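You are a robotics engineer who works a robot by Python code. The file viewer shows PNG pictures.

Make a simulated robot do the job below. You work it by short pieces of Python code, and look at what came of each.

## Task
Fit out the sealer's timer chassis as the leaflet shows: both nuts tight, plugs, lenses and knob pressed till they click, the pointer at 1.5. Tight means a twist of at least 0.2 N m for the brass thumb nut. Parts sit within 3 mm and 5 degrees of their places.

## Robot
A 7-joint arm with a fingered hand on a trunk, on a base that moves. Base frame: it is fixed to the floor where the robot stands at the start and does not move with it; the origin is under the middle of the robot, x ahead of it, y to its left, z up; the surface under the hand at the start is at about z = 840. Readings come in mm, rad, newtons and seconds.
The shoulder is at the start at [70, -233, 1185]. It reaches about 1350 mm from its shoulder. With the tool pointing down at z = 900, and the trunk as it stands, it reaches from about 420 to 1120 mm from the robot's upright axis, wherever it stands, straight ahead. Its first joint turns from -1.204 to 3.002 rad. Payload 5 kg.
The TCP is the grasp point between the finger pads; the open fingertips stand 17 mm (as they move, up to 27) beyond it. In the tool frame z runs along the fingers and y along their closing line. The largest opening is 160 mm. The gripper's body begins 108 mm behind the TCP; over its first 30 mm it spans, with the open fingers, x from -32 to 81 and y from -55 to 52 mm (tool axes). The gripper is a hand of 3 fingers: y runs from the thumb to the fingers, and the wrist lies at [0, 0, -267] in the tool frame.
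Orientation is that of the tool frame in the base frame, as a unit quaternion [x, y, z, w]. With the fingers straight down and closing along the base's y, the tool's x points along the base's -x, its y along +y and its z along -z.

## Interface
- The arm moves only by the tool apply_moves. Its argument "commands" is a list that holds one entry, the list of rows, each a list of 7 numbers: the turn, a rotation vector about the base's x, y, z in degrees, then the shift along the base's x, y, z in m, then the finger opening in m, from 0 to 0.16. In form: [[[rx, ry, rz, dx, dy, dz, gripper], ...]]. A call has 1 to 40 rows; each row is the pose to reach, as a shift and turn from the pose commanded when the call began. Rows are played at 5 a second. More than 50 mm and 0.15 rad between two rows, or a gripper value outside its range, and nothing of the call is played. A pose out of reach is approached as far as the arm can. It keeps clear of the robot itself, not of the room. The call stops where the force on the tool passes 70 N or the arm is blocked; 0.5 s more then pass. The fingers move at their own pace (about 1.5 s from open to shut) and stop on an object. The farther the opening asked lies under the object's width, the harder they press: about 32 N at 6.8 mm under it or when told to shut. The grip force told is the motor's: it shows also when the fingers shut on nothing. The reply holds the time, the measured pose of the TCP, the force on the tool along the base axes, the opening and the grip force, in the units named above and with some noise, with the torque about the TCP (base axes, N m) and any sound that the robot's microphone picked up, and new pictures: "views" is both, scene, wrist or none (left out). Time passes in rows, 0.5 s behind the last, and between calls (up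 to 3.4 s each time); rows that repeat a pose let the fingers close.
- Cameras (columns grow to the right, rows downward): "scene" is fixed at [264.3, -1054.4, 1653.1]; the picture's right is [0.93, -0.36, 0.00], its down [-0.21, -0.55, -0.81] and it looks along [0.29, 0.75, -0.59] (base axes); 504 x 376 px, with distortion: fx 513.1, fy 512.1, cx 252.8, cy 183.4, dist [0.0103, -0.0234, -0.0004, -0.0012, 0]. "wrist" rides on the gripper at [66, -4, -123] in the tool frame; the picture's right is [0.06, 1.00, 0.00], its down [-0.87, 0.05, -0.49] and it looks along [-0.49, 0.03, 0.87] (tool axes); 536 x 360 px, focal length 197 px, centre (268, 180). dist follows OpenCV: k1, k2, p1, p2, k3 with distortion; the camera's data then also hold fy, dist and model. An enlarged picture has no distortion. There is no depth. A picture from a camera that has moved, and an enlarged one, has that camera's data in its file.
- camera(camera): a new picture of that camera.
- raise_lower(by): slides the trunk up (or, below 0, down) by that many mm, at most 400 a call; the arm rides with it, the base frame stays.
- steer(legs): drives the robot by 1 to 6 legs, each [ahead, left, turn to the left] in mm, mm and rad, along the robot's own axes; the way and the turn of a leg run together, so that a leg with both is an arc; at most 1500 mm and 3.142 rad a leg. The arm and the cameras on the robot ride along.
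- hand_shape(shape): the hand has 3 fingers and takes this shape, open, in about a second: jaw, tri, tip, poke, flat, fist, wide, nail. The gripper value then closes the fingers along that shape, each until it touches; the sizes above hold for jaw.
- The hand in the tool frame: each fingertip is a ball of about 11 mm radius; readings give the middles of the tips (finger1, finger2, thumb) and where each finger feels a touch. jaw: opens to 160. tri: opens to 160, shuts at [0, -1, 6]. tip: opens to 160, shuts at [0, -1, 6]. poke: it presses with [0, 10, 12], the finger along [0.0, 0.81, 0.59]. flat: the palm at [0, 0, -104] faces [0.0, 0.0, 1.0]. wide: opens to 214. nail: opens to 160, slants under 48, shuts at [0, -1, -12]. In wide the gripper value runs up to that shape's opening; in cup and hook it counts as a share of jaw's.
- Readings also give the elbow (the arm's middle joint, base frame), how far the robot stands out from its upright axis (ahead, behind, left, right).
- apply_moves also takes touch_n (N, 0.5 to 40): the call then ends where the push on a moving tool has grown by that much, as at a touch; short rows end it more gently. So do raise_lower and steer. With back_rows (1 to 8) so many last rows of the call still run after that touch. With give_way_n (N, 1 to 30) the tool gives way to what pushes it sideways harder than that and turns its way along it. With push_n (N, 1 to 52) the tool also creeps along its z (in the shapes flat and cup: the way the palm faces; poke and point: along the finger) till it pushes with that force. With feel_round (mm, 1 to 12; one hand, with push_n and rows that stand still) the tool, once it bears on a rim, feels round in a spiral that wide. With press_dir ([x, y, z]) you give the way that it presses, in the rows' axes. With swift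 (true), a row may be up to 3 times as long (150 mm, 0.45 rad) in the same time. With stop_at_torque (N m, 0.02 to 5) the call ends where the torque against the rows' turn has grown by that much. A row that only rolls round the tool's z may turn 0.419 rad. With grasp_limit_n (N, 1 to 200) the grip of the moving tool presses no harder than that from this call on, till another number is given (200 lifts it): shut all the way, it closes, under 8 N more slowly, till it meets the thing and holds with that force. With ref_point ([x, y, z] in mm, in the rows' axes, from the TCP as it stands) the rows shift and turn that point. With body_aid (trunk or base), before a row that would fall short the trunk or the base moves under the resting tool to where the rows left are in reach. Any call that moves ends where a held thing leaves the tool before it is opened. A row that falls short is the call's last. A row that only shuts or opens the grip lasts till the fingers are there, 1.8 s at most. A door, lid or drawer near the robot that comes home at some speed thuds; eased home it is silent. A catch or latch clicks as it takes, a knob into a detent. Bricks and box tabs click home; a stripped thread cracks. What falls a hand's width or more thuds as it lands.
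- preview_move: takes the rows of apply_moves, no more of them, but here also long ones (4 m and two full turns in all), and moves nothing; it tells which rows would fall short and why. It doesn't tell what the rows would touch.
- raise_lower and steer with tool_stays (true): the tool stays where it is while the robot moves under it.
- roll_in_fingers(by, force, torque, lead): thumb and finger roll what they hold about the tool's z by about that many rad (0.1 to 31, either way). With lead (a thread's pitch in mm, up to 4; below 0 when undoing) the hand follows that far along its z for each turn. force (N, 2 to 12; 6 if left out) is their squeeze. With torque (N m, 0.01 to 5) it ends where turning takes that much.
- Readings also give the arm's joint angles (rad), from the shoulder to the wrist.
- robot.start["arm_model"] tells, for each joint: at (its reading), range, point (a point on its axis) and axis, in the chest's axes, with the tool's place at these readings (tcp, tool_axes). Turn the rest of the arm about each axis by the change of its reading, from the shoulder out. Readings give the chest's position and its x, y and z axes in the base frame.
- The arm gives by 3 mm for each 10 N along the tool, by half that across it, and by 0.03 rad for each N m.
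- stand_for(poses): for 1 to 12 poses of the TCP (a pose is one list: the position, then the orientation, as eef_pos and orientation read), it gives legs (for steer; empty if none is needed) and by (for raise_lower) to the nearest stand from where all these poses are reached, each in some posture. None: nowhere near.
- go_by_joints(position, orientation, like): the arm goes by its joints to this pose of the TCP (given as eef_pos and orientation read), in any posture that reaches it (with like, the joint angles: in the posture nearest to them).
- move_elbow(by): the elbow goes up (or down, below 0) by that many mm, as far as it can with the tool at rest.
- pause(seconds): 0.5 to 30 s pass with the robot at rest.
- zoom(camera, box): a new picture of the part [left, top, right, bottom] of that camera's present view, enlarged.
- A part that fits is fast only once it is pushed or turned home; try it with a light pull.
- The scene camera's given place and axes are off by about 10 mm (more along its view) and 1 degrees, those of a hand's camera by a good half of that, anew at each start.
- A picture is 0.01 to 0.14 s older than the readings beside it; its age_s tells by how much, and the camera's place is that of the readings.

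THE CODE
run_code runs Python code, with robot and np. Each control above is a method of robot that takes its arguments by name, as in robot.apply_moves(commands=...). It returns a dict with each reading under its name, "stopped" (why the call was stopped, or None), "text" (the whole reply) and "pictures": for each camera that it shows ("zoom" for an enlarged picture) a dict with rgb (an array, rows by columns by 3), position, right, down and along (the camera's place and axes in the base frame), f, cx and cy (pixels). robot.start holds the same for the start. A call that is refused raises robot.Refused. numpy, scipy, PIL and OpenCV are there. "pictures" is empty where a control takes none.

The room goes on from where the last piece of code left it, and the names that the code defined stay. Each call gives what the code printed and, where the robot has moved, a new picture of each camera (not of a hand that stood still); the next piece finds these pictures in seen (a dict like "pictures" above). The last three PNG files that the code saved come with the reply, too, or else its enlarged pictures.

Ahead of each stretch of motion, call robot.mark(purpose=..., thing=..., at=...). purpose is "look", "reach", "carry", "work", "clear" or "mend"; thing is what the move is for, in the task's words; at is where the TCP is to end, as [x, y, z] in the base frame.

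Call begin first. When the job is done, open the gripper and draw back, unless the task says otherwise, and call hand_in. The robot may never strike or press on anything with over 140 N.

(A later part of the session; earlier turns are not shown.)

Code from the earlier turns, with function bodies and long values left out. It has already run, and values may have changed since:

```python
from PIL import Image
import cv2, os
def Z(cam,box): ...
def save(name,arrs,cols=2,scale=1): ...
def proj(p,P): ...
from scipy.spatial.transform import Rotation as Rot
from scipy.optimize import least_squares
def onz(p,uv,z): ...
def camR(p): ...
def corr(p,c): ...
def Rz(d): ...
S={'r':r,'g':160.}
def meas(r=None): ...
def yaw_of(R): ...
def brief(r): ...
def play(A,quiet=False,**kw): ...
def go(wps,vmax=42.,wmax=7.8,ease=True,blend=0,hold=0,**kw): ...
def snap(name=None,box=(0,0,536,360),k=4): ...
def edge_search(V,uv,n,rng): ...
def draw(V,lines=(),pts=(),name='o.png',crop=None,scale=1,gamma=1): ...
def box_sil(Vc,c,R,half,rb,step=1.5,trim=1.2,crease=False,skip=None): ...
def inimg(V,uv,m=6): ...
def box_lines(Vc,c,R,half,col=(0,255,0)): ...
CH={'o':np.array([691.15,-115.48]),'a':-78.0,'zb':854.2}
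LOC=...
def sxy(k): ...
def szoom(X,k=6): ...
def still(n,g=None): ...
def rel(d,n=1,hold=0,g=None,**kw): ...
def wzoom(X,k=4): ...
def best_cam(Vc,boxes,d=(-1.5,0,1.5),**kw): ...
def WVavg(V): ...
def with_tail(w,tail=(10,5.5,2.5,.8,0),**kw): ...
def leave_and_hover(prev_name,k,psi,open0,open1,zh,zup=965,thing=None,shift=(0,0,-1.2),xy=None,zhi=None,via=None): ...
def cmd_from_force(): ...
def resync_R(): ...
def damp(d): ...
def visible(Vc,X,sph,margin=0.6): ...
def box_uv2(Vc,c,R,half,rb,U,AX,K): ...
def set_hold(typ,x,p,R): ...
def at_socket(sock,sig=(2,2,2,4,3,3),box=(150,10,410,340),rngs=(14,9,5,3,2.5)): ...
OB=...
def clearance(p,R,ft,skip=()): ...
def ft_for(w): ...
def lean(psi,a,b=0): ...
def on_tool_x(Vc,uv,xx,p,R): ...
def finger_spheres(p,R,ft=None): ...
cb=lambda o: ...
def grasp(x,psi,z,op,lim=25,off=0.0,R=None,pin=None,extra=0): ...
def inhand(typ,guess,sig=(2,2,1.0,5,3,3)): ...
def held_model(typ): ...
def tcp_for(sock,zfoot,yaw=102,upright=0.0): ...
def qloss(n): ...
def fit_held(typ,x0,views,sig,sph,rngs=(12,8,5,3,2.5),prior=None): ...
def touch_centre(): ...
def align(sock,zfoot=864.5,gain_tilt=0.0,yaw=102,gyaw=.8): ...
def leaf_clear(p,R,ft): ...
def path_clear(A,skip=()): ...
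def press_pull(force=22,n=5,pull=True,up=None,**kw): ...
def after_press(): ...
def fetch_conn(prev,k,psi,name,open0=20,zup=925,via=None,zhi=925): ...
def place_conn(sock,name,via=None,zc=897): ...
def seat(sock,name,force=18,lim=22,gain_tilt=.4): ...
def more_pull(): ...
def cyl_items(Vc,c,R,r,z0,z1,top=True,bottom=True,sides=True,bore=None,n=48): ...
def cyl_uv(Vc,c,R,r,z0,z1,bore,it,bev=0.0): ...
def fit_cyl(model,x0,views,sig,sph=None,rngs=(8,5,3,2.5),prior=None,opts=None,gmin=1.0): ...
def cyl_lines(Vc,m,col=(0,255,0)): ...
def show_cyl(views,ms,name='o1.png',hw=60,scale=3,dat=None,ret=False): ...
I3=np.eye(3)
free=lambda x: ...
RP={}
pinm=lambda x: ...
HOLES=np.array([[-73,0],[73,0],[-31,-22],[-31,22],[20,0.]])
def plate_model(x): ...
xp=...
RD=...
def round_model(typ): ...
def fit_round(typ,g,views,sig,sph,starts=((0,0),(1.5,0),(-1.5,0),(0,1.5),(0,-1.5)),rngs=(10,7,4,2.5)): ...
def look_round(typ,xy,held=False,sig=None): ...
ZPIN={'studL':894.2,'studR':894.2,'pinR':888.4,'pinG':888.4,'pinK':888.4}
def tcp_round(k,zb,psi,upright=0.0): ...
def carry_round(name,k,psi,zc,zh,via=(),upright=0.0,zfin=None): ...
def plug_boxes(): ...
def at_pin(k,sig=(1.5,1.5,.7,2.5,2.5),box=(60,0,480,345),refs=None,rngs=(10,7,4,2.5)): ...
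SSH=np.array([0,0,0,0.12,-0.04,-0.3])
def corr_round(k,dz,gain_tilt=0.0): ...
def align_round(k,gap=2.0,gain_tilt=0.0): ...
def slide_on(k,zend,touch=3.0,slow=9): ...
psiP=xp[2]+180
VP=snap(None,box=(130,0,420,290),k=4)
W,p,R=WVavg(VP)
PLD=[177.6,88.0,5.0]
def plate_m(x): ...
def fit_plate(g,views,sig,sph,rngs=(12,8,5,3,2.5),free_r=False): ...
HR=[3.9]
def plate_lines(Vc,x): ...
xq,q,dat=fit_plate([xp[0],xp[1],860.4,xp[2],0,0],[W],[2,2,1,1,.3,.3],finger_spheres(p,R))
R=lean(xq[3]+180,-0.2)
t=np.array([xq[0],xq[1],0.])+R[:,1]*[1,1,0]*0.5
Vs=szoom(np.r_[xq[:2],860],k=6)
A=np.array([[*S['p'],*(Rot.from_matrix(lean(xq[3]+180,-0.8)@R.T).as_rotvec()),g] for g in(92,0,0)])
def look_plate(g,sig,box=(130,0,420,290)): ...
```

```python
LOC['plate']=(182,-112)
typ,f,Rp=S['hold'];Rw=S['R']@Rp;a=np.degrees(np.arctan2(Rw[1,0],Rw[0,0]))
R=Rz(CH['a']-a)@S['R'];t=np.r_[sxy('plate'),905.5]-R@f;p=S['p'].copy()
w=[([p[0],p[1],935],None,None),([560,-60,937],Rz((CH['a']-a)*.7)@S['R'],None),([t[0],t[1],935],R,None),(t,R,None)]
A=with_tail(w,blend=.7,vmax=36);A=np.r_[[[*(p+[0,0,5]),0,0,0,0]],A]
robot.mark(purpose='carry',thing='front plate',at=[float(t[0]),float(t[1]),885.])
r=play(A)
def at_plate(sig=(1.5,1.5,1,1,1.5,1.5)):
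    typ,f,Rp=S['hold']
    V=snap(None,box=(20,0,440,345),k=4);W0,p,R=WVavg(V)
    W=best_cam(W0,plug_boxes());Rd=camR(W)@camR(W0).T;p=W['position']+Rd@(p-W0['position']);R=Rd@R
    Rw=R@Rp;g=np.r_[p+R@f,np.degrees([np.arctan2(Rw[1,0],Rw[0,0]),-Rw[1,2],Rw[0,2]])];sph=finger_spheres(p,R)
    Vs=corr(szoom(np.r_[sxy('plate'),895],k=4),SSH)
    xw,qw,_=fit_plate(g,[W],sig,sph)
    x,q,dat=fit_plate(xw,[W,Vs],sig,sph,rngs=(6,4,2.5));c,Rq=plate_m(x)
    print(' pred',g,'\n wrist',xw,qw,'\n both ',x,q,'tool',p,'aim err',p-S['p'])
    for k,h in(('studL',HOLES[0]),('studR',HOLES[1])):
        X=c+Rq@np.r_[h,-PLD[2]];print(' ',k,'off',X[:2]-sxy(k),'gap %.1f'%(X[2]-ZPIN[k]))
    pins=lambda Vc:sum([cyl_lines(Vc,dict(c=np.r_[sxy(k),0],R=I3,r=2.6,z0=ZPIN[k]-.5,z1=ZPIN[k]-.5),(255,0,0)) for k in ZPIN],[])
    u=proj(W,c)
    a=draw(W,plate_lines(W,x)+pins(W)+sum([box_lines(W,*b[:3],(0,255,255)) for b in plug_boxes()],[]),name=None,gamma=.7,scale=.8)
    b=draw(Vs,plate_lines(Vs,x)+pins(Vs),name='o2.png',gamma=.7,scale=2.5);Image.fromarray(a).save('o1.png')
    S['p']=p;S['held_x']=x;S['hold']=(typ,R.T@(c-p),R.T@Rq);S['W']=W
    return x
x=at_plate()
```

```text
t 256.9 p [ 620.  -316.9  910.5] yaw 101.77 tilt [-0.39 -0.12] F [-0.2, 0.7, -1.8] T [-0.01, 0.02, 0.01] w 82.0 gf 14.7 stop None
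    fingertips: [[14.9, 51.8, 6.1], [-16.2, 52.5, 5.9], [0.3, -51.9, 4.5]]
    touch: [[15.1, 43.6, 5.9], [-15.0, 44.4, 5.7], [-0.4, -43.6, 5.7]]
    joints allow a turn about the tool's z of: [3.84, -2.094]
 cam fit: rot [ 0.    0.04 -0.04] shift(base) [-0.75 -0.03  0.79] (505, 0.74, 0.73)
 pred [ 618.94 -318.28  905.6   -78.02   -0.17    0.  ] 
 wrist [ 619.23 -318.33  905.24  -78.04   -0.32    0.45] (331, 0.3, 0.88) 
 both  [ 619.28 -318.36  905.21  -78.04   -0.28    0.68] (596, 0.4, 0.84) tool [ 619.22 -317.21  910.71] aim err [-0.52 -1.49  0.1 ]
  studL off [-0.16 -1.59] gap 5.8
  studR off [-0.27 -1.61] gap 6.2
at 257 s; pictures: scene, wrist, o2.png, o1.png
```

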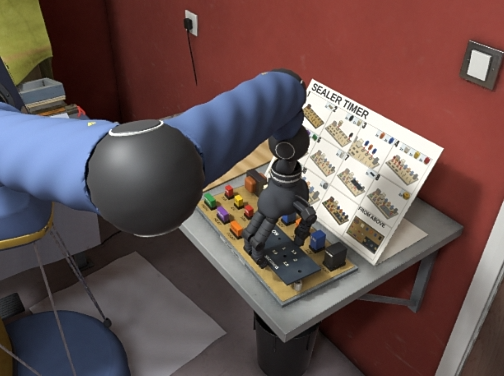

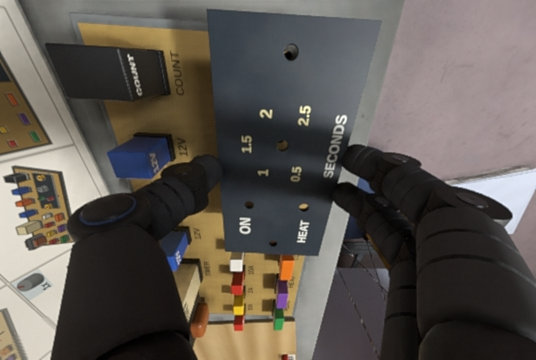

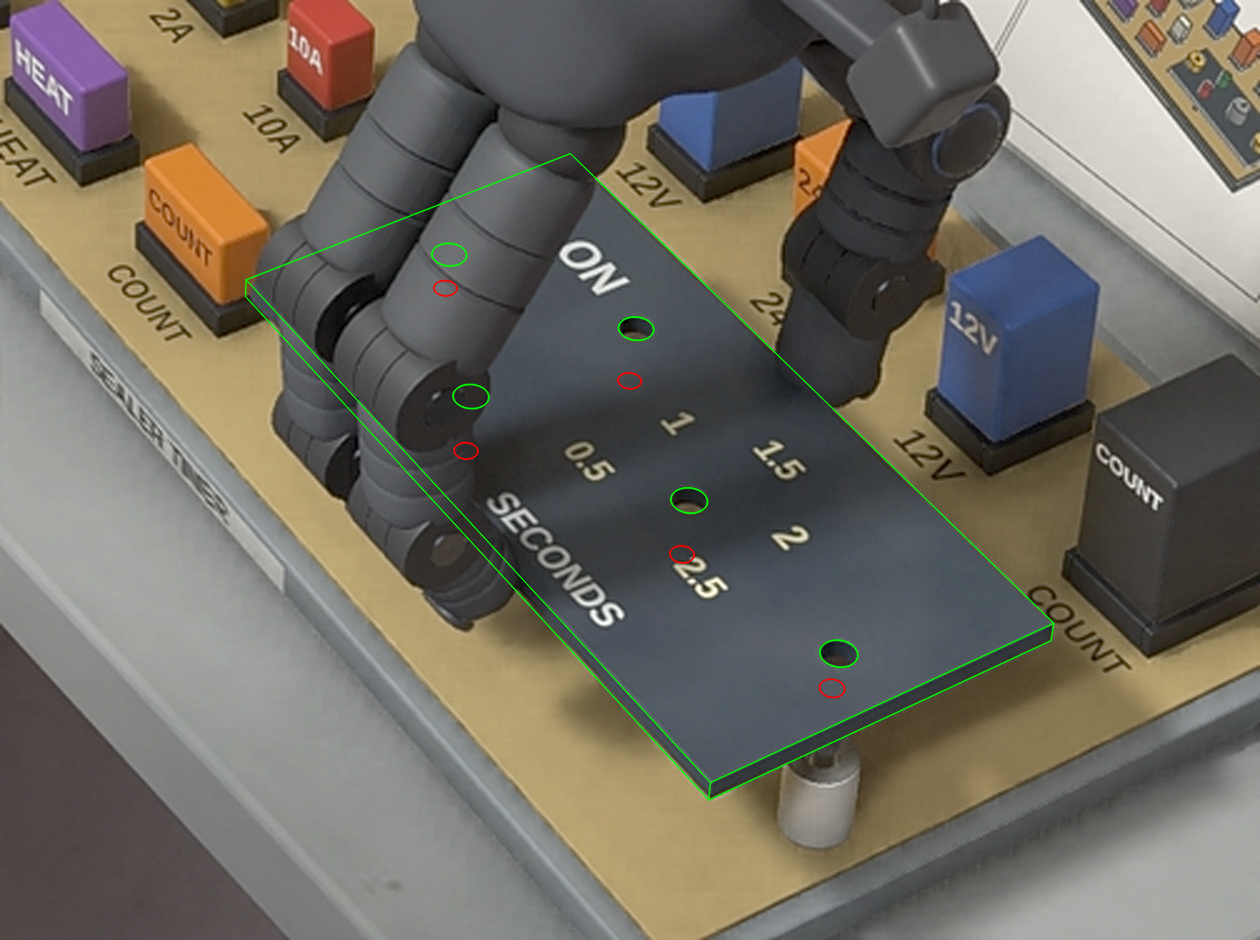

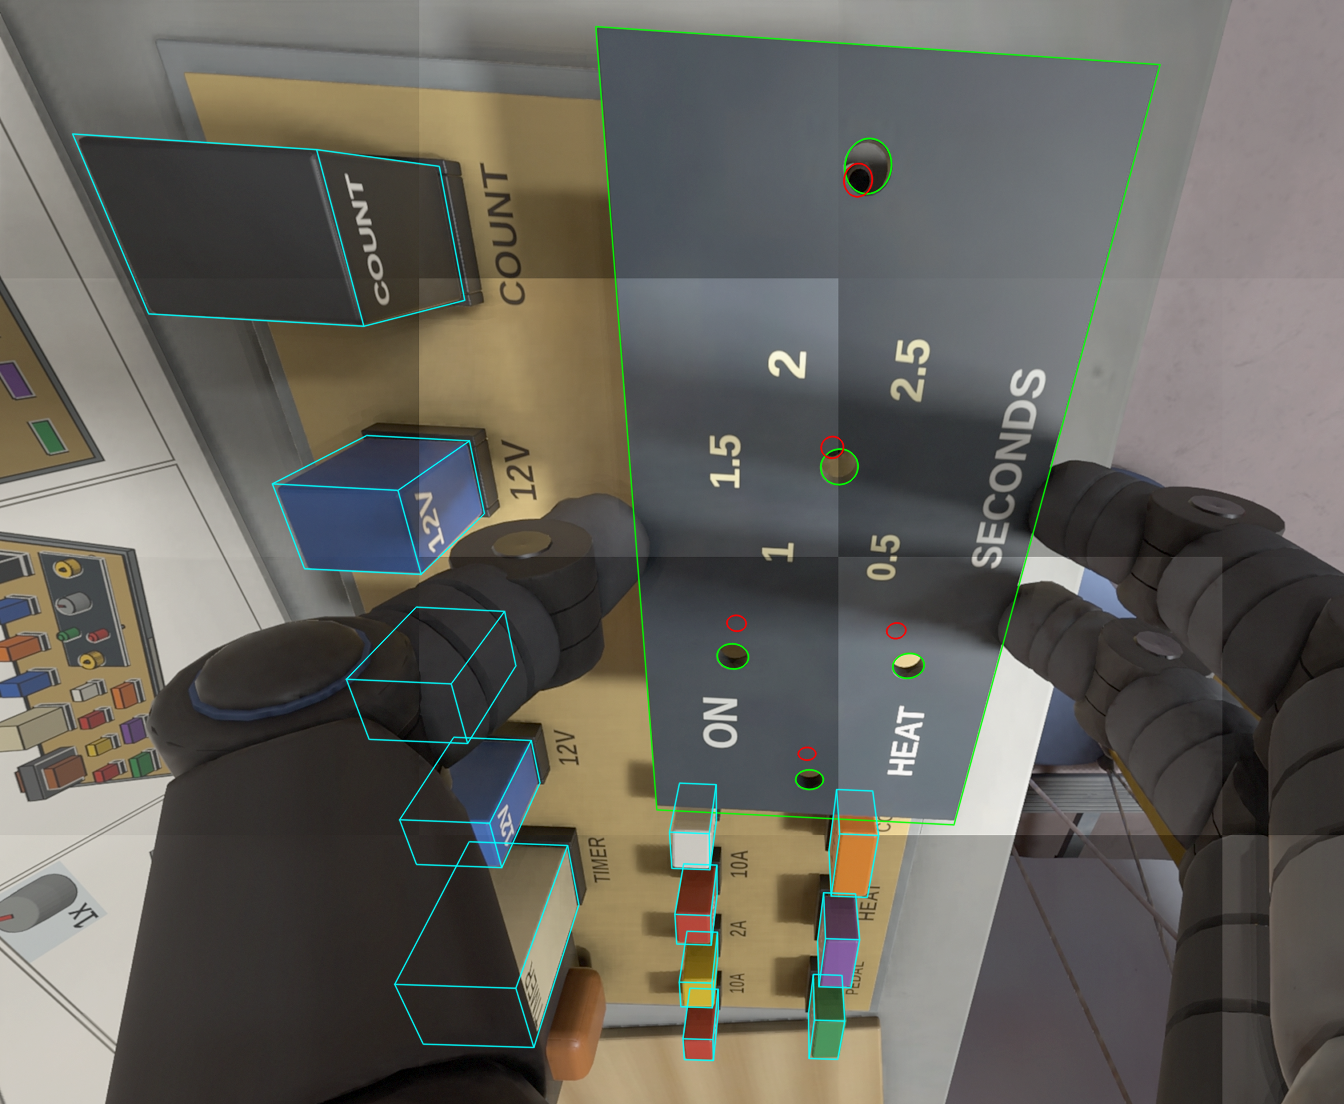

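```python
d=damp(np.r_[sxy('plate')-x[:2],-3.5])
r=go([(S['p']+d*[1,1,.4],None,None),(S['p']+d,None,None)],vmax=2.0,ease=False)
x=at_plate();os.remove('o2.png')
```

```text
t 257.5 p [ 620.1 -314.9  907. ] yaw 101.77 tilt [-0.47 -0.21] F [-0.2, 0.2, -1.9] T [0.01, -0.05, -0.01] w 82.0 gf 14.8 stop None
    fingertips: [[14.9, 51.8, 6.1], [-16.2, 52.5, 5.9], [0.3, -51.9, 4.5]]
    touch: [[15.3, 44.7, 6.1], [-15.3, 44.2, 6.0], [0.6, -43.7, 5.5]]
    joints allow a turn about the tool's z of: [3.84, -2.094]
 cam fit: rot [ 0.03 -0.04  0.  ] shift(base) [ 0.11 -0.22  1.15] (510, 0.67, 0.72)
 pred [ 620.26 -316.01  901.93  -78.05   -0.28    0.63] 
 wrist [ 620.2  -315.98  901.94  -78.05   -0.3     0.4 ] (327, 0.32, 0.86) 
 both  [ 620.25 -316.    901.94  -78.05   -0.3     0.58] (594, 0.4, 0.82) tool [ 620.19 -314.86  907.43] aim err [0.97 1.1  0.22]
  studL off [0.82 0.78] gap 2.5
  studR off [0.7  0.75] gap 3.0
at 258 s; pictures: scene, wrist, o1.png
```

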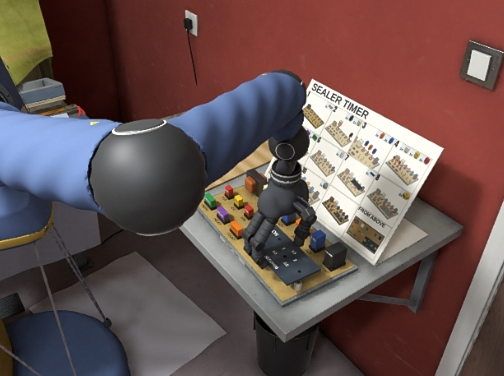

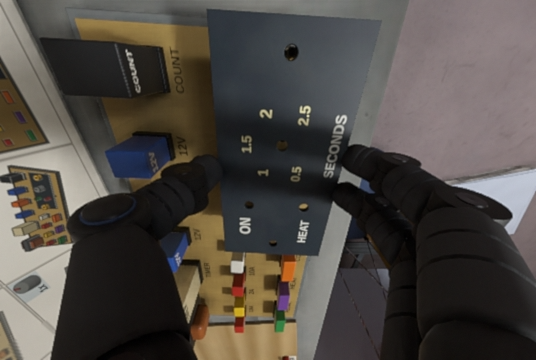

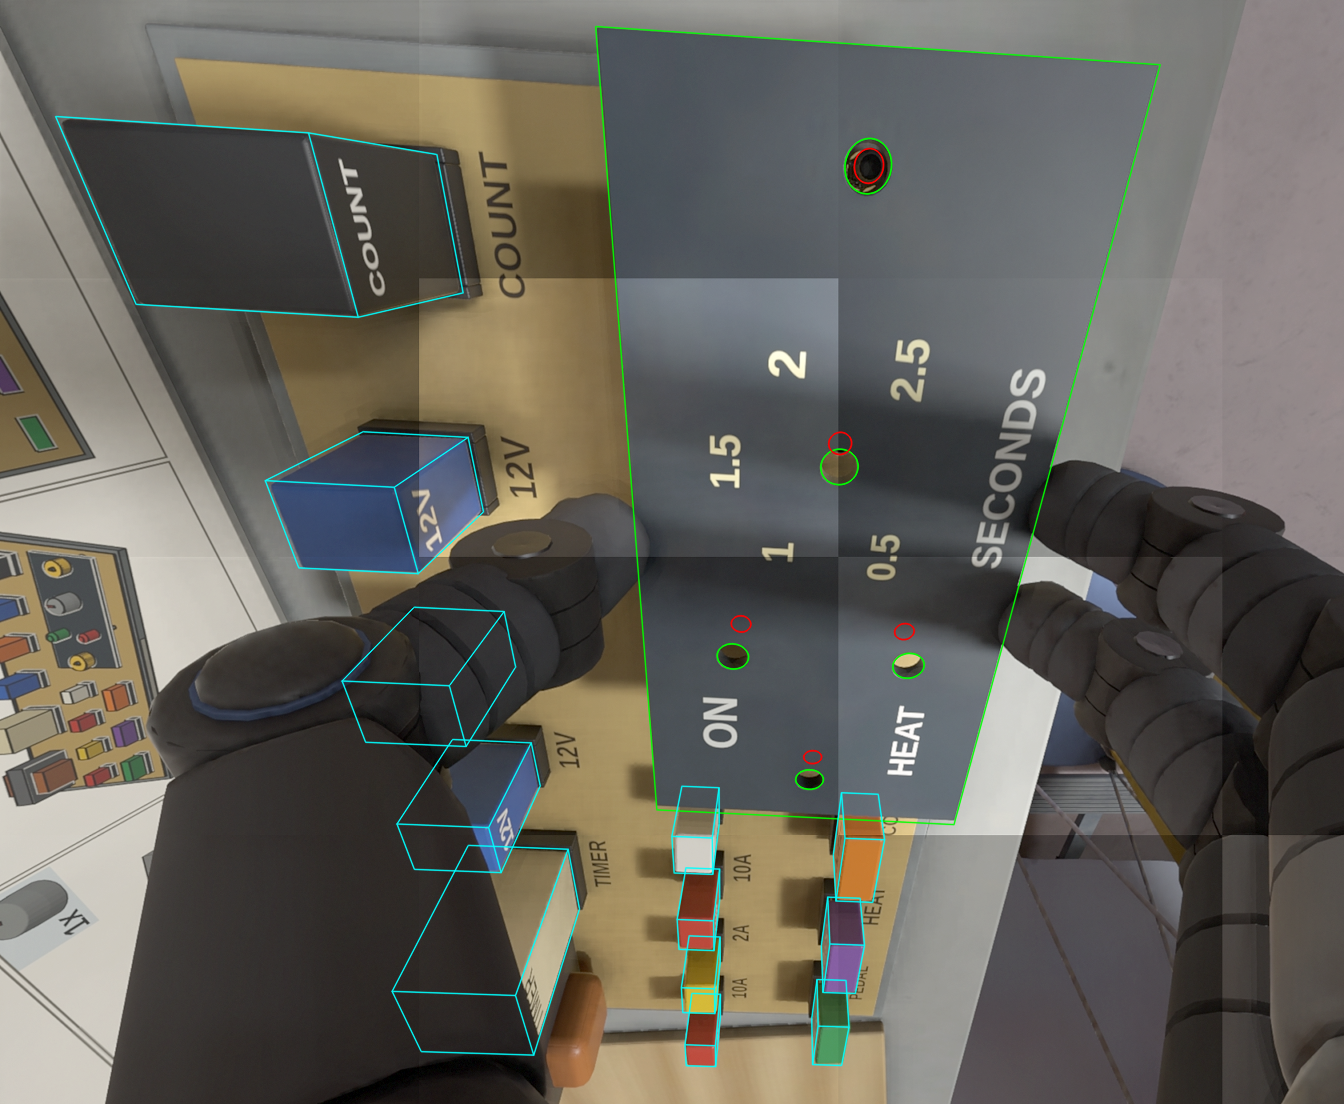

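```python
P1=S['p']+[-.4,-.4,0]
A=np.array([[P1[0],P1[1],P1[2]-z,0,0,0,0] for z in np.arange(1.5,28,2.0)])
r=play(A,touch_n=4)
print('plate top at',meas()[0][2]-S['hold'][1][2])
Vs=szoom(np.r_[sxy('plate'),885],k=4);Image.fromarray(Vs['rgb']).resize((1008,752),3).save('vs.png')
```

```text
t 260.9 p [ 621.2 -316.5  884. ] yaw 101.77 tilt [-0.39 -0.12] F [-0.3, 0.0, 0.3] T [0.01, -0.01, 0.0] w 82.0 gf 15.1 stop stopped in row 14: the force on the tool changed by as much as was asked; the commanded pose now lies on the row's line, as far along as the tool got
    fingertips: [[14.9, 51.8, 6.1], [-16.2, 52.5, 5.9], [0.3, -51.9, 4.5]]
    touch: [[15.1, 44.3, 5.5], [-15.1, 43.8, 6.5], [0.5, -44.2, 5.8]]
    joints allow a turn about the tool's z of: [3.84, -2.094]
    stopped in row 14: the force on the tool changed by as much as was asked; the commanded pose now lies on the row's line, as far along as the tool got
plate top at 878.512577491102
at 261 s; pictures: scene, wrist, vs.png
```

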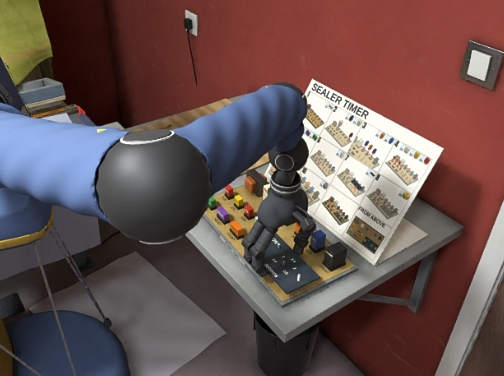

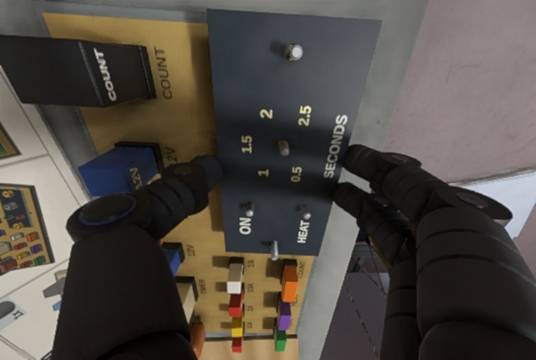

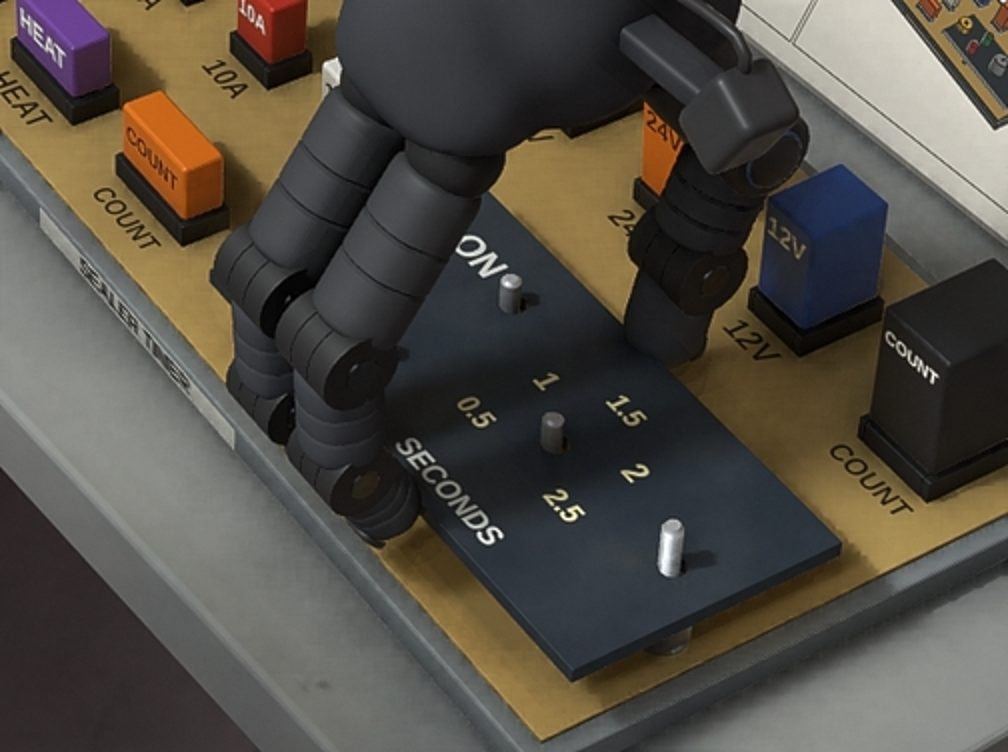

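```python
Vz=Z('wrist',[250,20,339,80]);Image.fromarray(Vz['rgb']).save('stud.png')
p=S['p'].copy();S['R']=Rot.from_matrix([R,meas()[1]]).mean().as_matrix()
robot.mark(purpose='clear',thing='front plate',at=[float(p[0]),float(p[1]),945.])
play(np.array([[*p,0,0,0,98]]*2),quiet=True);print(S['r']['grip_width'])
r=go([([p[0],p[1],935],None,104),([590,-230,950],None,130)],blend=.6,quiet=True)
robot.mark(purpose='reach',thing='brass thumb nut',at=[float(RP['nutB'][0]),float(RP['nutB'][1]),850.])
r=robot.hand_shape(shape='nail');S['r']=r;S['g']=160;brief(r)
xy=RP['nutB'][:2]
r=play(with_tail([([500,20,945],lean(104,0),50),([xy[0],xy[1],915],lean(105,0),36),([xy[0],xy[1],880],lean(105,0),36)],blend=.6))
Vs=szoom(np.r_[xy,900],k=5);V=wzoom(np.r_[xy,860],k=2);save('vs.png',[Vs['rgb'],V['rgb']],scale=1.6)
Vs2_=szoom(np.r_[sxy('plate'),880],k=5);Image.fromarray(Vs2_['rgb']).resize((1008,752),3).save('o1.png')
```

```text
97.8
t 264.6 p [ 590.  -230.2  949.4] yaw 101.77 tilt [-0.56 -0.14] F [-0.4, -0.3, -0.1] T [-0.01, 0.01, 0.01] w 160.0 gf 0.1 stop None
    fingertips: [[14.2, 90.8, 7.1], [-14.6, 90.8, 7.2], [-0.7, -91.0, 4.6]]
t 268.4 p [444.8 197.1 880.4] yaw 105.11 tilt [ 0.09 -0.07] F [0.1, 0.2, -0.2] T [0.0, 0.03, 0.0] w 36.9 gf 0.0 stop None
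    fingertips: [[15.0, 29.2, -12.3], [-15.0, 29.1, -12.7], [-0.2, -29.9, -13.3]]
    joints allow a turn about the tool's z of: [2.618, -3.316]
at 268 s; pictures: scene, wrist, stud.png, vs.png, o1.png
```

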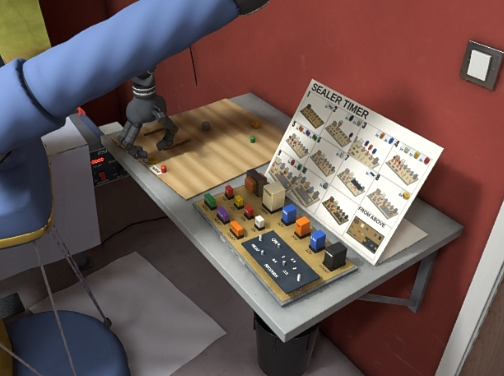

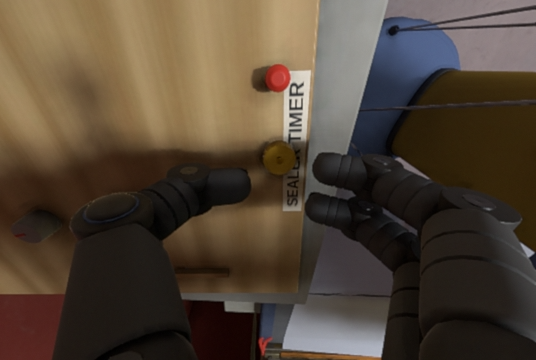

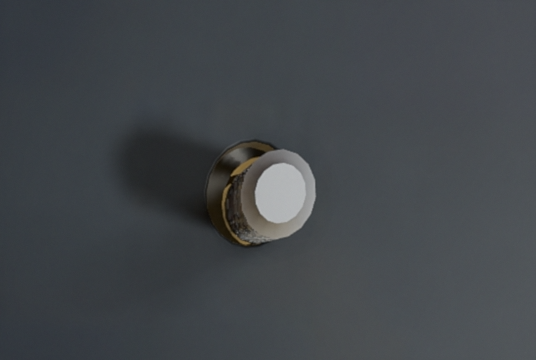

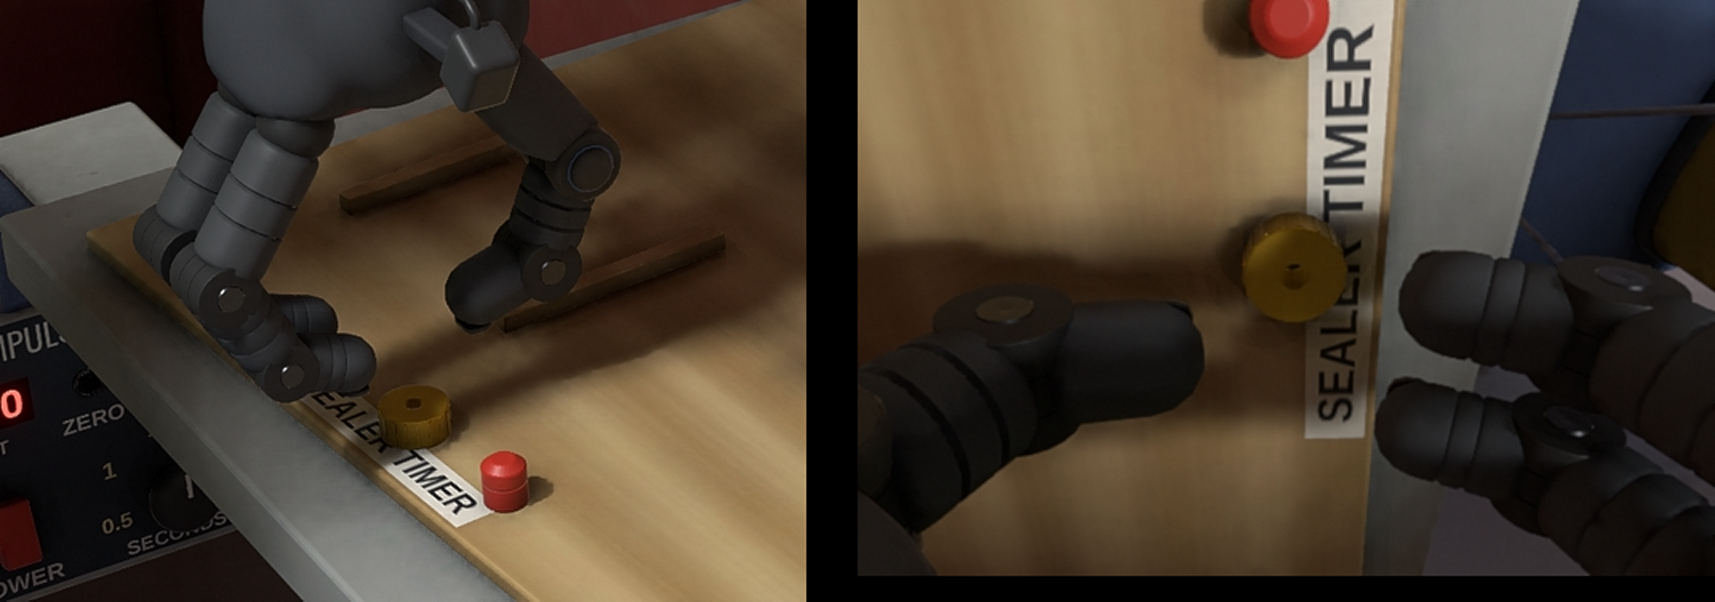

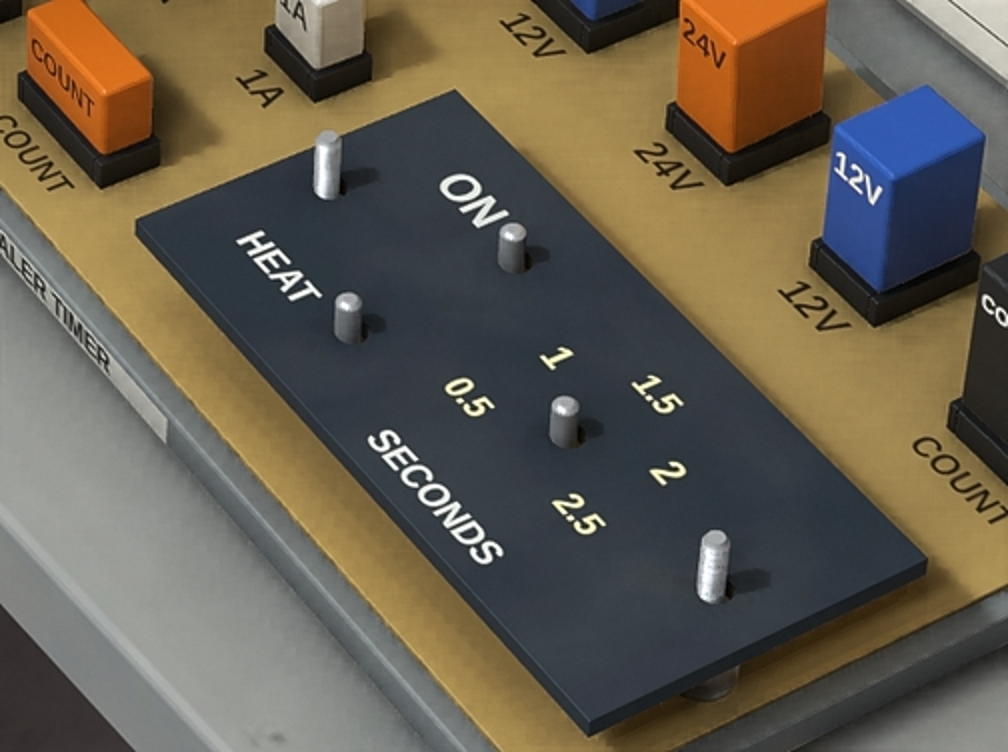

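```python
Wn,p,R=WVavg(V)
sc_=lambda u:(u[0]/1.6,u[1]/1.6);wr=lambda u:(u[0]/1.6-536,u[1]/1.6)
print('thumb dist',on_tool_x(Vs,sc_((553,272)),11.5,p,R),on_tool_x(Wn,wr((1005,308)),11.5,p,R))
print('thumb mid',on_tool_x(Vs,sc_((592,167)),14.5,p,R))
print('f1 dist',on_tool_x(Vs,sc_((291,376)),26,p,R),on_tool_x(Wn,wr((1623,277)),26,p,R))
print('f1 mid',on_tool_x(Vs,sc_((231,298)),27,p,R))
print('thumb nail',on_tool_x(Wn,wr((1187,307)),8,p,R),on_tool_x(Vs,sc_((465,330)),8,p,R))
print('strip end',onz(Vs,sc_((503,322)),854.2),onz(Vs,sc_((722,238)),854.2))
fs_tip=finger_spheres
def finger_spheres(p,R,ft=None):
    ft=np.array(S['r']['fingertips'] if ft is None else ft,float)
    if ft[0][2]>-5: return fs_tip(p,R,ft)
    out=[]
    for i,t in enumerate(ft):
        if i<2: a=np.array([0,25.5,-2.5]);b=np.array([0,47,-38]);r=(9.8,11,12)
        else: a=np.array([0,-24,-8]);b=np.array([0,-44,-47]);r=(11.5,12,13.5)
        for s in np.linspace(0,1,6): out.append((*(p+R@(t+a*s)),r[0]+(r[1]-r[0])*s))
        for s in np.linspace(0,1,9)[1:]: out.append((*(p+R@(t+a+(b-a)*s)),r[1]+(r[2]-r[1])*s))
    return np.array(out)
xb=look_round('nut',RP['nutB'])
```

```text
thumb dist [ 11.5  -54.82 -20.38] [ 11.5  -54.83 -18.6 ]
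thumb mid [ 14.5  -71.67 -59.28]
f1 dist [ 26.    53.32 -22.54] [ 26.    52.69 -21.94]
f1 mid [ 27.    71.18 -60.16]
thumb nail [  8.   -22.82  -7.27] [  8.   -20.49  -6.14]
strip end [489.56 246.72 854.2 ] [582.04 280.24 854.2 ]
nut [445.19 193.76 845.79  -0.    -0.  ] (110, 0.85, 0.7) vs map [-0.58 -2.53] tool [444.78 196.86 879.9 ] aim err [-1.    0.57 -0.1 ] in tool [ 3.09  0.42 34.11]
at 268 s; pictures: o1.png
```

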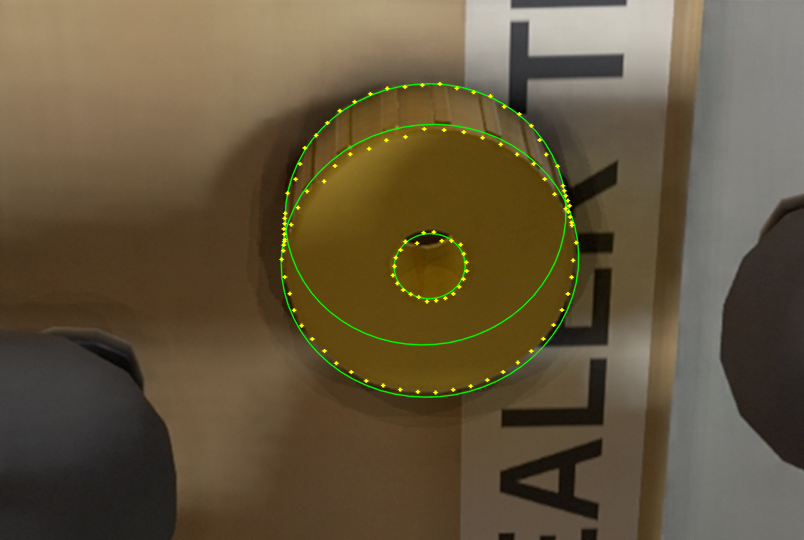

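```python
RD['nut']=dict(r=12.9,z0=1.8,z1=12.2,bore=3.1,bev=.6)
def finger_spheres(p,R,ft=None):
    ft=np.array(S['r']['fingertips'] if ft is None else ft,float)
    if ft[0][2]>-5: return fs_tip(p,R,ft)
    out=[]
    for i,t in enumerate(ft):
        if i<2: a=np.array([0,24,-9.7]);b=np.array([0,42,-47.5]);r=(9.8,11,12)
        else: a=np.array([0,-25,-6.5]);b=np.array([0,-42,-46]);r=(11.5,12,13.5)
        for s in np.linspace(0,1,6): out.append((*(p+R@(t+a*s)),r[0]+(r[1]-r[0])*s))
        for s in np.linspace(0,1,9)[1:]: out.append((*(p+R@(t+a+(b-a)*s)),r[1]+(r[2]-r[1])*s))
    return np.array(out)
resync_R();R=lean(105,0);PINN=np.array([0,3.5,0])
t=np.r_[xb[:2],0]-R@PINN;t[:2]=S['p'][:2]+damp(np.r_[t[:2]-S['p'][:2],0])[:2]
robot.mark(purpose='reach',thing='brass thumb nut',at=[float(t[0]),float(t[1]),845.])
r=go([([t[0],t[1],866],R,33),([t[0],t[1],850.5],R,30)],vmax=7,ease=False,quiet=True)
r=rel([0,0,-9],n=5,touch_n=2.5)
xb=look_round('nut',xb)
```

```text
t 271.3 p [447.3 195.4 846.9] yaw 105.11 tilt [ 0.09 -0.07] F [0.1, 0.4, -0.1] T [0.02, -0.02, 0.0] w 30.0 gf 0.0 stop stopped in row 5: the force on the tool changed by as much as was asked; the commanded pose now lies on the row's line, as far along as the tool got
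    fingertips: [[15.2, 26.1, -12.0], [-14.8, 25.8, -11.8], [0.0, -26.8, -12.1]]
    joints allow a turn about the tool's z of: [2.618, -3.316]
    stopped in row 5: the force on the tool changed by as much as was asked; the commanded pose now lies on the row's line, as far along as the tool got
nut [445.83 193.86 846.82   0.     0.  ] (110, 1.14, 0.55) vs map [0.63 0.1 ] tool [446.21 195.47 845.91] aim err [-1.09  0.07 -0.99] in tool [ 1.46  0.79 -0.91]
at 271 s; pictures: scene, wrist, o1.png
```

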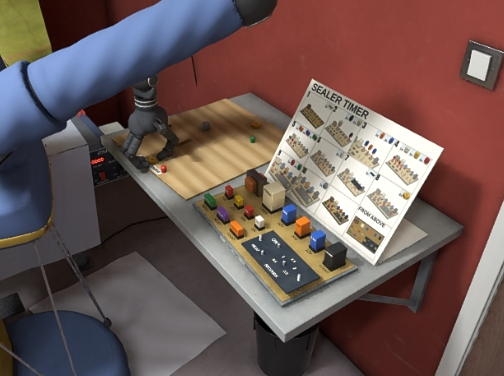

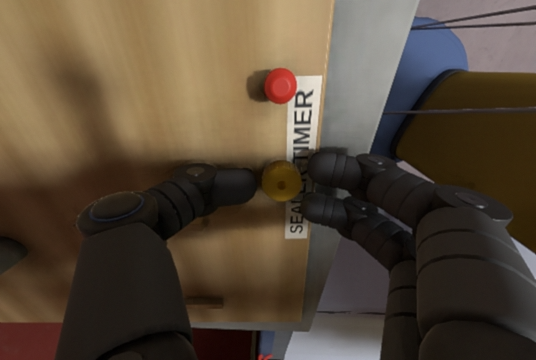

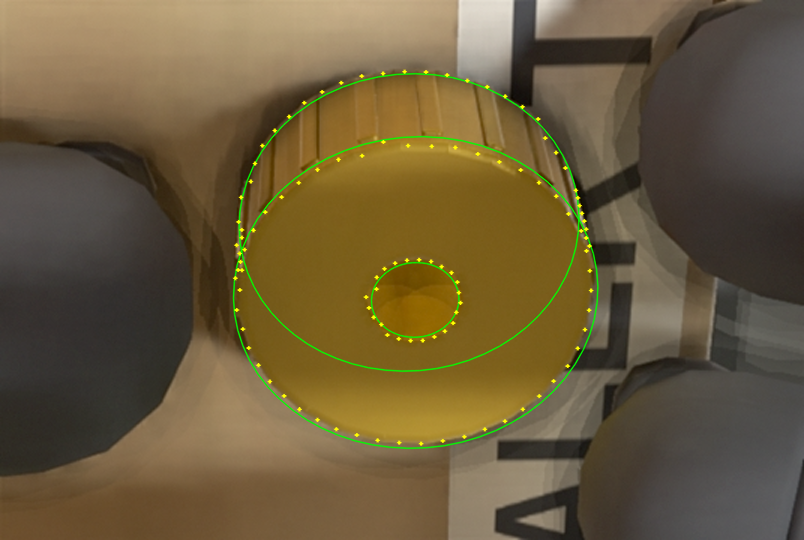

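```python
RD['nut']=dict(r=13.05,z0=1.8,z1=12.2,bore=3.25,bev=.85)
r=play(still(3,0),grasp_limit_n=6,push_n=2)
x=look_round('nut',xb,held=True,sig=[3,3,.3,2,2])
```

```text
t 273.2 p [445.2 194.8 845.4] yaw 105.11 tilt [ 0.18 -0.14] F [0.0, -0.9, 1.8] T [-0.05, 0.02, 0.02] w 13.6 gf 5.2 stop None
    mean force: [0.19, -0.75, 2.1]
    fingertips: [[15.4, 16.8, -12.3], [-14.8, 14.4, -11.6], [-0.1, -19.9, -12.8]]
    touch: [[9.7, 13.6, -4.9], [-9.2, 7.9, -8.3], [0.3, -9.4, -13.5]]
    joints allow a turn about the tool's z of: [2.618, -3.316]
nut [444.37 193.74 846.33   0.59  -0.07] (67, 0.88, 0.61) vs map [-1.46 -0.12] tool [445.59 194.61 845.92] aim err [ 0.39 -0.19  0.52] in tool [ 0.53  1.41 -0.41]
at 273 s; pictures: scene, wrist, o1.png
```

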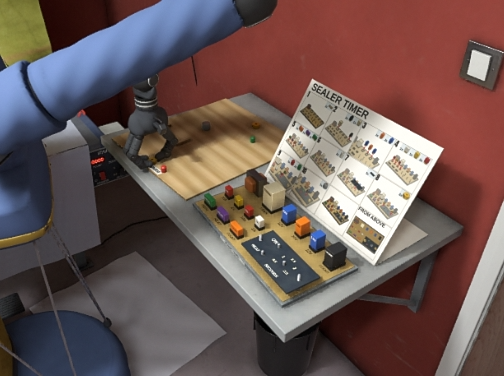

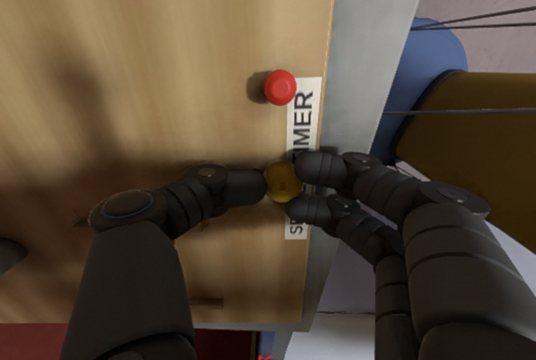

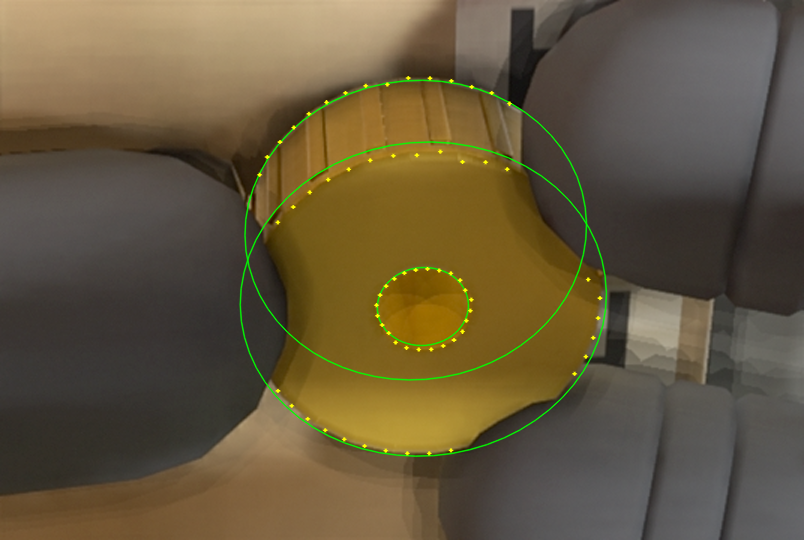

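```python
robot.mark(purpose='carry',thing='brass thumb nut',at=[634.,-388.,893.])
r=rel([0,0,24],n=3,grasp_limit_n=8)
W,p,R=WVavg(wzoom(S['p']+[0,0,6],k=6));typ,f,Rp=S['hold']
x,q,dat=fit_round('nut',np.r_[p+R@f,0,0],[W],[1.5,1.5,.7,3,3],finger_spheres(p,R));print(x,q,'in tool',R.T@(x[:3]-p))
draw(W,cyl_lines(W,round_model('nut')(x)[0]),pts=[(d[3],(255,255,0)) for d in dat],scale=1.5,name='o2.png',gamma=.75)
assert abs((R.T@(x[:3]-p))[2]-f[2])<2.5 and r['grip_width']>11
S['hold']=(typ,R.T@(x[:3]-p),R.T@round_model('nut')(x)[0]['R'])
OB['plate']=(93,271,-156,-68,24.2);S['zbase']=878.3
PLATE_REF=[(np.r_[sxy('plate'),876.3],Rz(CH['a']),np.array([88.8,44,2.]),0.4,None)]
r=carry_round('brass thumb nut','studR',102,912,899,zfin=892)
x=at_pin('studR',sig=(1.5,1.5,.7,2,2))
```

```text
t 274.3 p [444.9 195.5 869.2] yaw 105.11 tilt [ 0.09 -0.07] F [-0.1, 0.2, -0.6] T [-0.03, -0.01, 0.0] w 12.3 gf 6.1 stop None
    fingertips: [[14.9, 17.0, -11.2], [-14.8, 14.4, -11.6], [-0.1, -19.9, -12.8]]
    touch: [[8.7, 11.3, -7.5], [-9.5, 7.1, -7.6], [-0.1, -10.1, -13.3]]
    joints allow a turn about the tool's z of: [2.618, -3.316]
[443.49 193.96 870.22   2.17  -0.54] (68, 0.76, 0.81) in tool [ 0.91  1.28 -1.25]
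(np.float64(158.9), {'plate': 3.5})
Traceback (most recent call last):
  File "code104", line 10, in <module>
    r=carry_round('brass thumb nut','studR',102,912,899,zfin=892)
  File "code88", line 11, in carry_round
    assert pcl[0]>15 and min(pcl[1].values(),default=9)>4
           ^^^^^^^^^^^^^^^^^^^^^^^^^^^^^^^^^^^^^^^^^^^^^^
AssertionError
at 274 s; pictures: scene, wrist, o2.png
```

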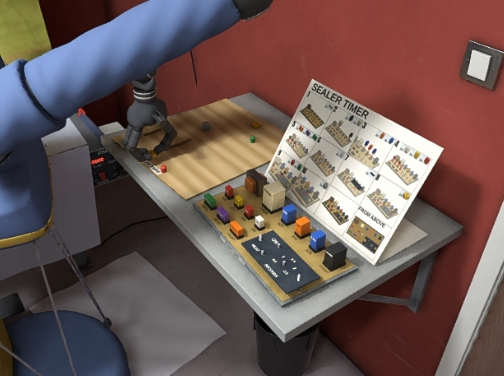

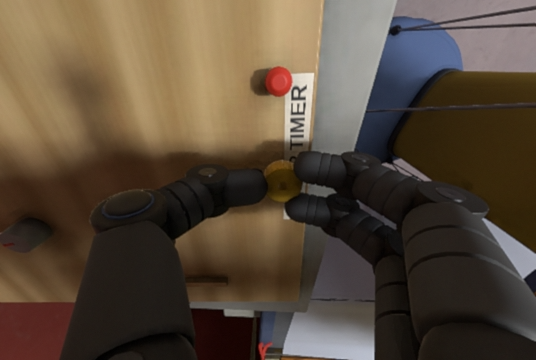

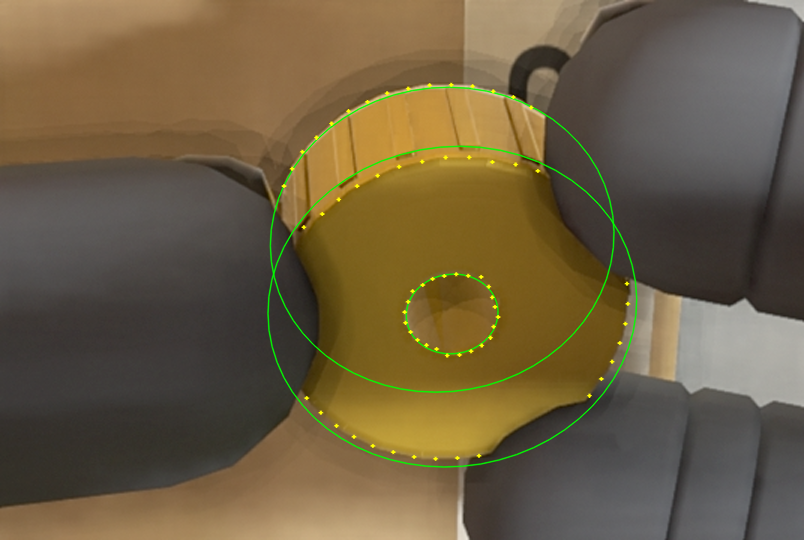

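```python
def ft_for(w):
    h=(w+21.8)/2
    return [[15,h,-12],[-15,h,-12],[0,-h,-12.8]] if S['r']['shape']=='nail' and w<49 else [[15,h,6],[-15,h,6],[0,-h,4]]
os.remove('o2.png')
r=carry_round('brass thumb nut','studR',102,912,899,zfin=892)
x=at_pin('studR',sig=(1.5,1.5,.7,2,2))
```

```text
(np.float64(156.6), {})
t 278.9 p [ 635.1 -388.1  897.1] yaw 101.86 tilt [ 0. -0.] F [-0.7, 0.1, -0.2] T [0.0, 0.01, -0.01] w 12.6 gf 8.1 stop None
    fingertips: [[14.4, 16.8, -12.1], [-14.6, 13.5, -12.7], [-0.1, -19.9, -12.8]]
    touch: [[9.1, 10.1, -7.1], [-9.3, 6.8, -7.2], [0.0, -9.7, -13.9]]
    joints allow a turn about the tool's z of: [4.014, -1.92]
 cam fit: rot [-0.03  0.03  0.02] shift(base) [ 0.11 -1.22  0.33] (262, 0.47, 0.8)
 pred [ 634.24 -389.85  898.6     2.07   -0.63] 
 wrist [ 634.72 -389.94  899.24    1.97   -0.69] (61, 0.68, 0.77) 
 both  [ 634.8  -389.71  899.3     2.85   -1.15] (127, 0.58, 0.8) 
 off [ 0.19 -1.51] gap 5.1 tool [ 635.3  -388.69  897.35] aim err [-0.37 -1.66 -0.4 ]
at 279 s; pictures: scene, wrist, o1.png
```

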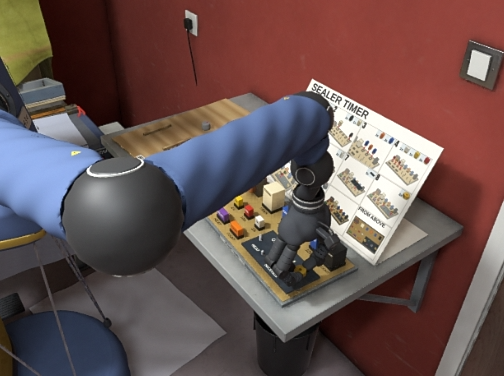

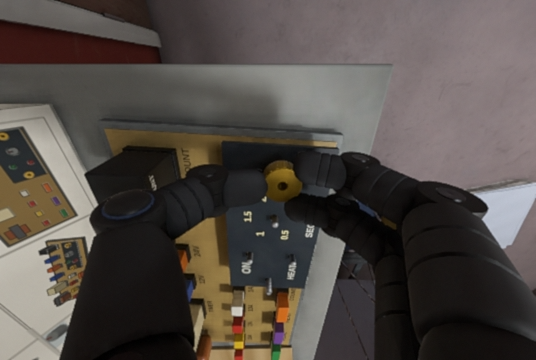

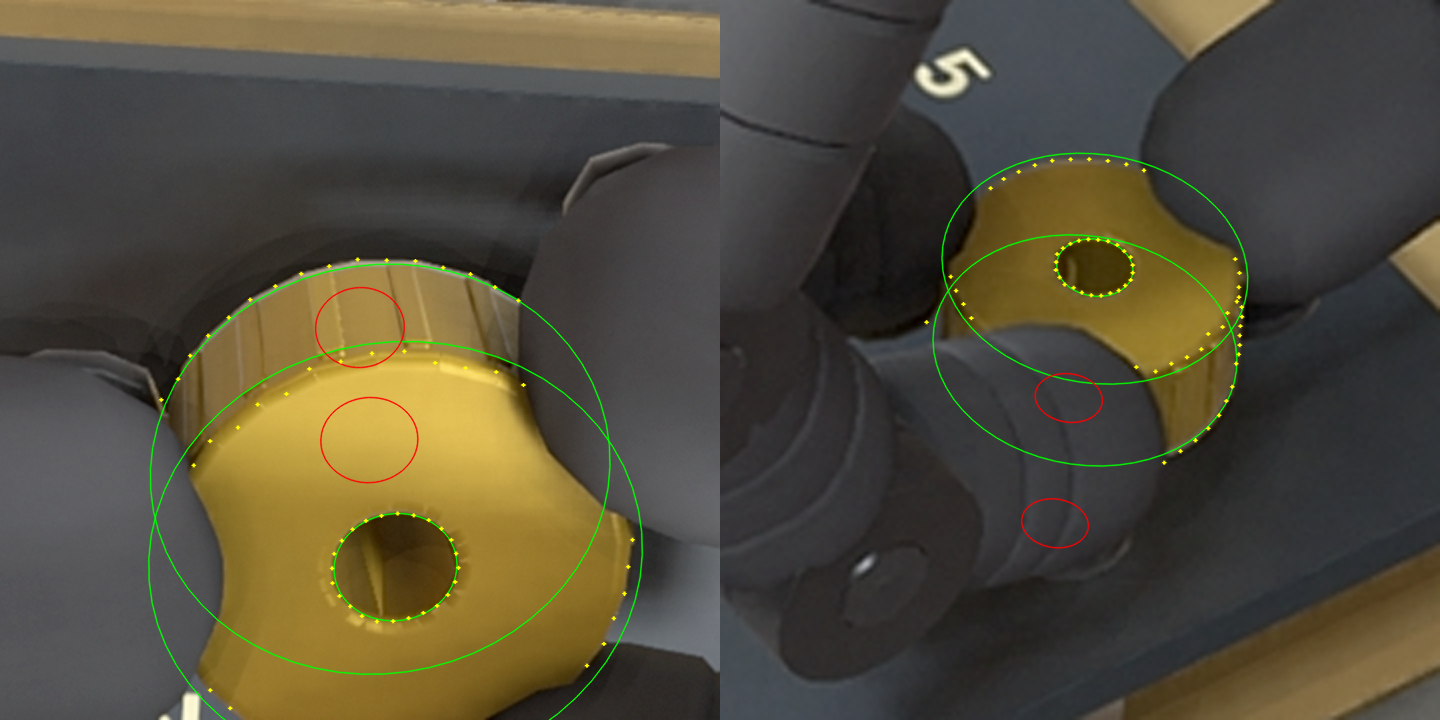

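```python
import inspect
robot.mark(purpose='carry',thing='brass thumb nut',at=[*map(float,sxy('studR')),890.0])
r=align_round('studR',2.5,gain_tilt=.6)
x=at_pin('studR',sig=(1.5,1.5,.7,2,2),rngs=(7,4,2.5))
```

```text
t 279.6 p [ 635.8 -385.4  892.9] yaw 102.03 tilt [-0.65 -1.54] F [-0.1, -0.1, -1.0] T [-0.01, 0.0, 0.02] w 12.6 gf 8.3 stop None
    fingertips: [[14.4, 16.8, -12.1], [-14.6, 13.5, -12.7], [-0.1, -19.9, -12.8]]
    touch: [[8.5, 10.4, -6.7], [-9.0, 6.8, -7.3], [-0.7, -10.6, -13.0]]
    joints allow a turn about the tool's z of: [4.014, -1.92]
 cam fit: rot [-0.06  0.03 -0.11] shift(base) [ 0.02 -0.77  1.27] (221, 0.38, 0.81)
 pred [ 635.53 -387.15  896.12    1.38   -0.28] 
 wrist [ 635.7  -387.45  896.66    1.5    -0.26] (62, 0.45, 0.94) 
 both  [ 635.33 -386.85  895.58    1.66   -0.36] (124, 0.62, 0.72) 
 off [0.71 1.34] gap 1.4 tool [ 636.   -386.18  894.14] aim err [ 0.83  1.34 -0.58]
at 280 s; pictures: scene, wrist, o1.png
```

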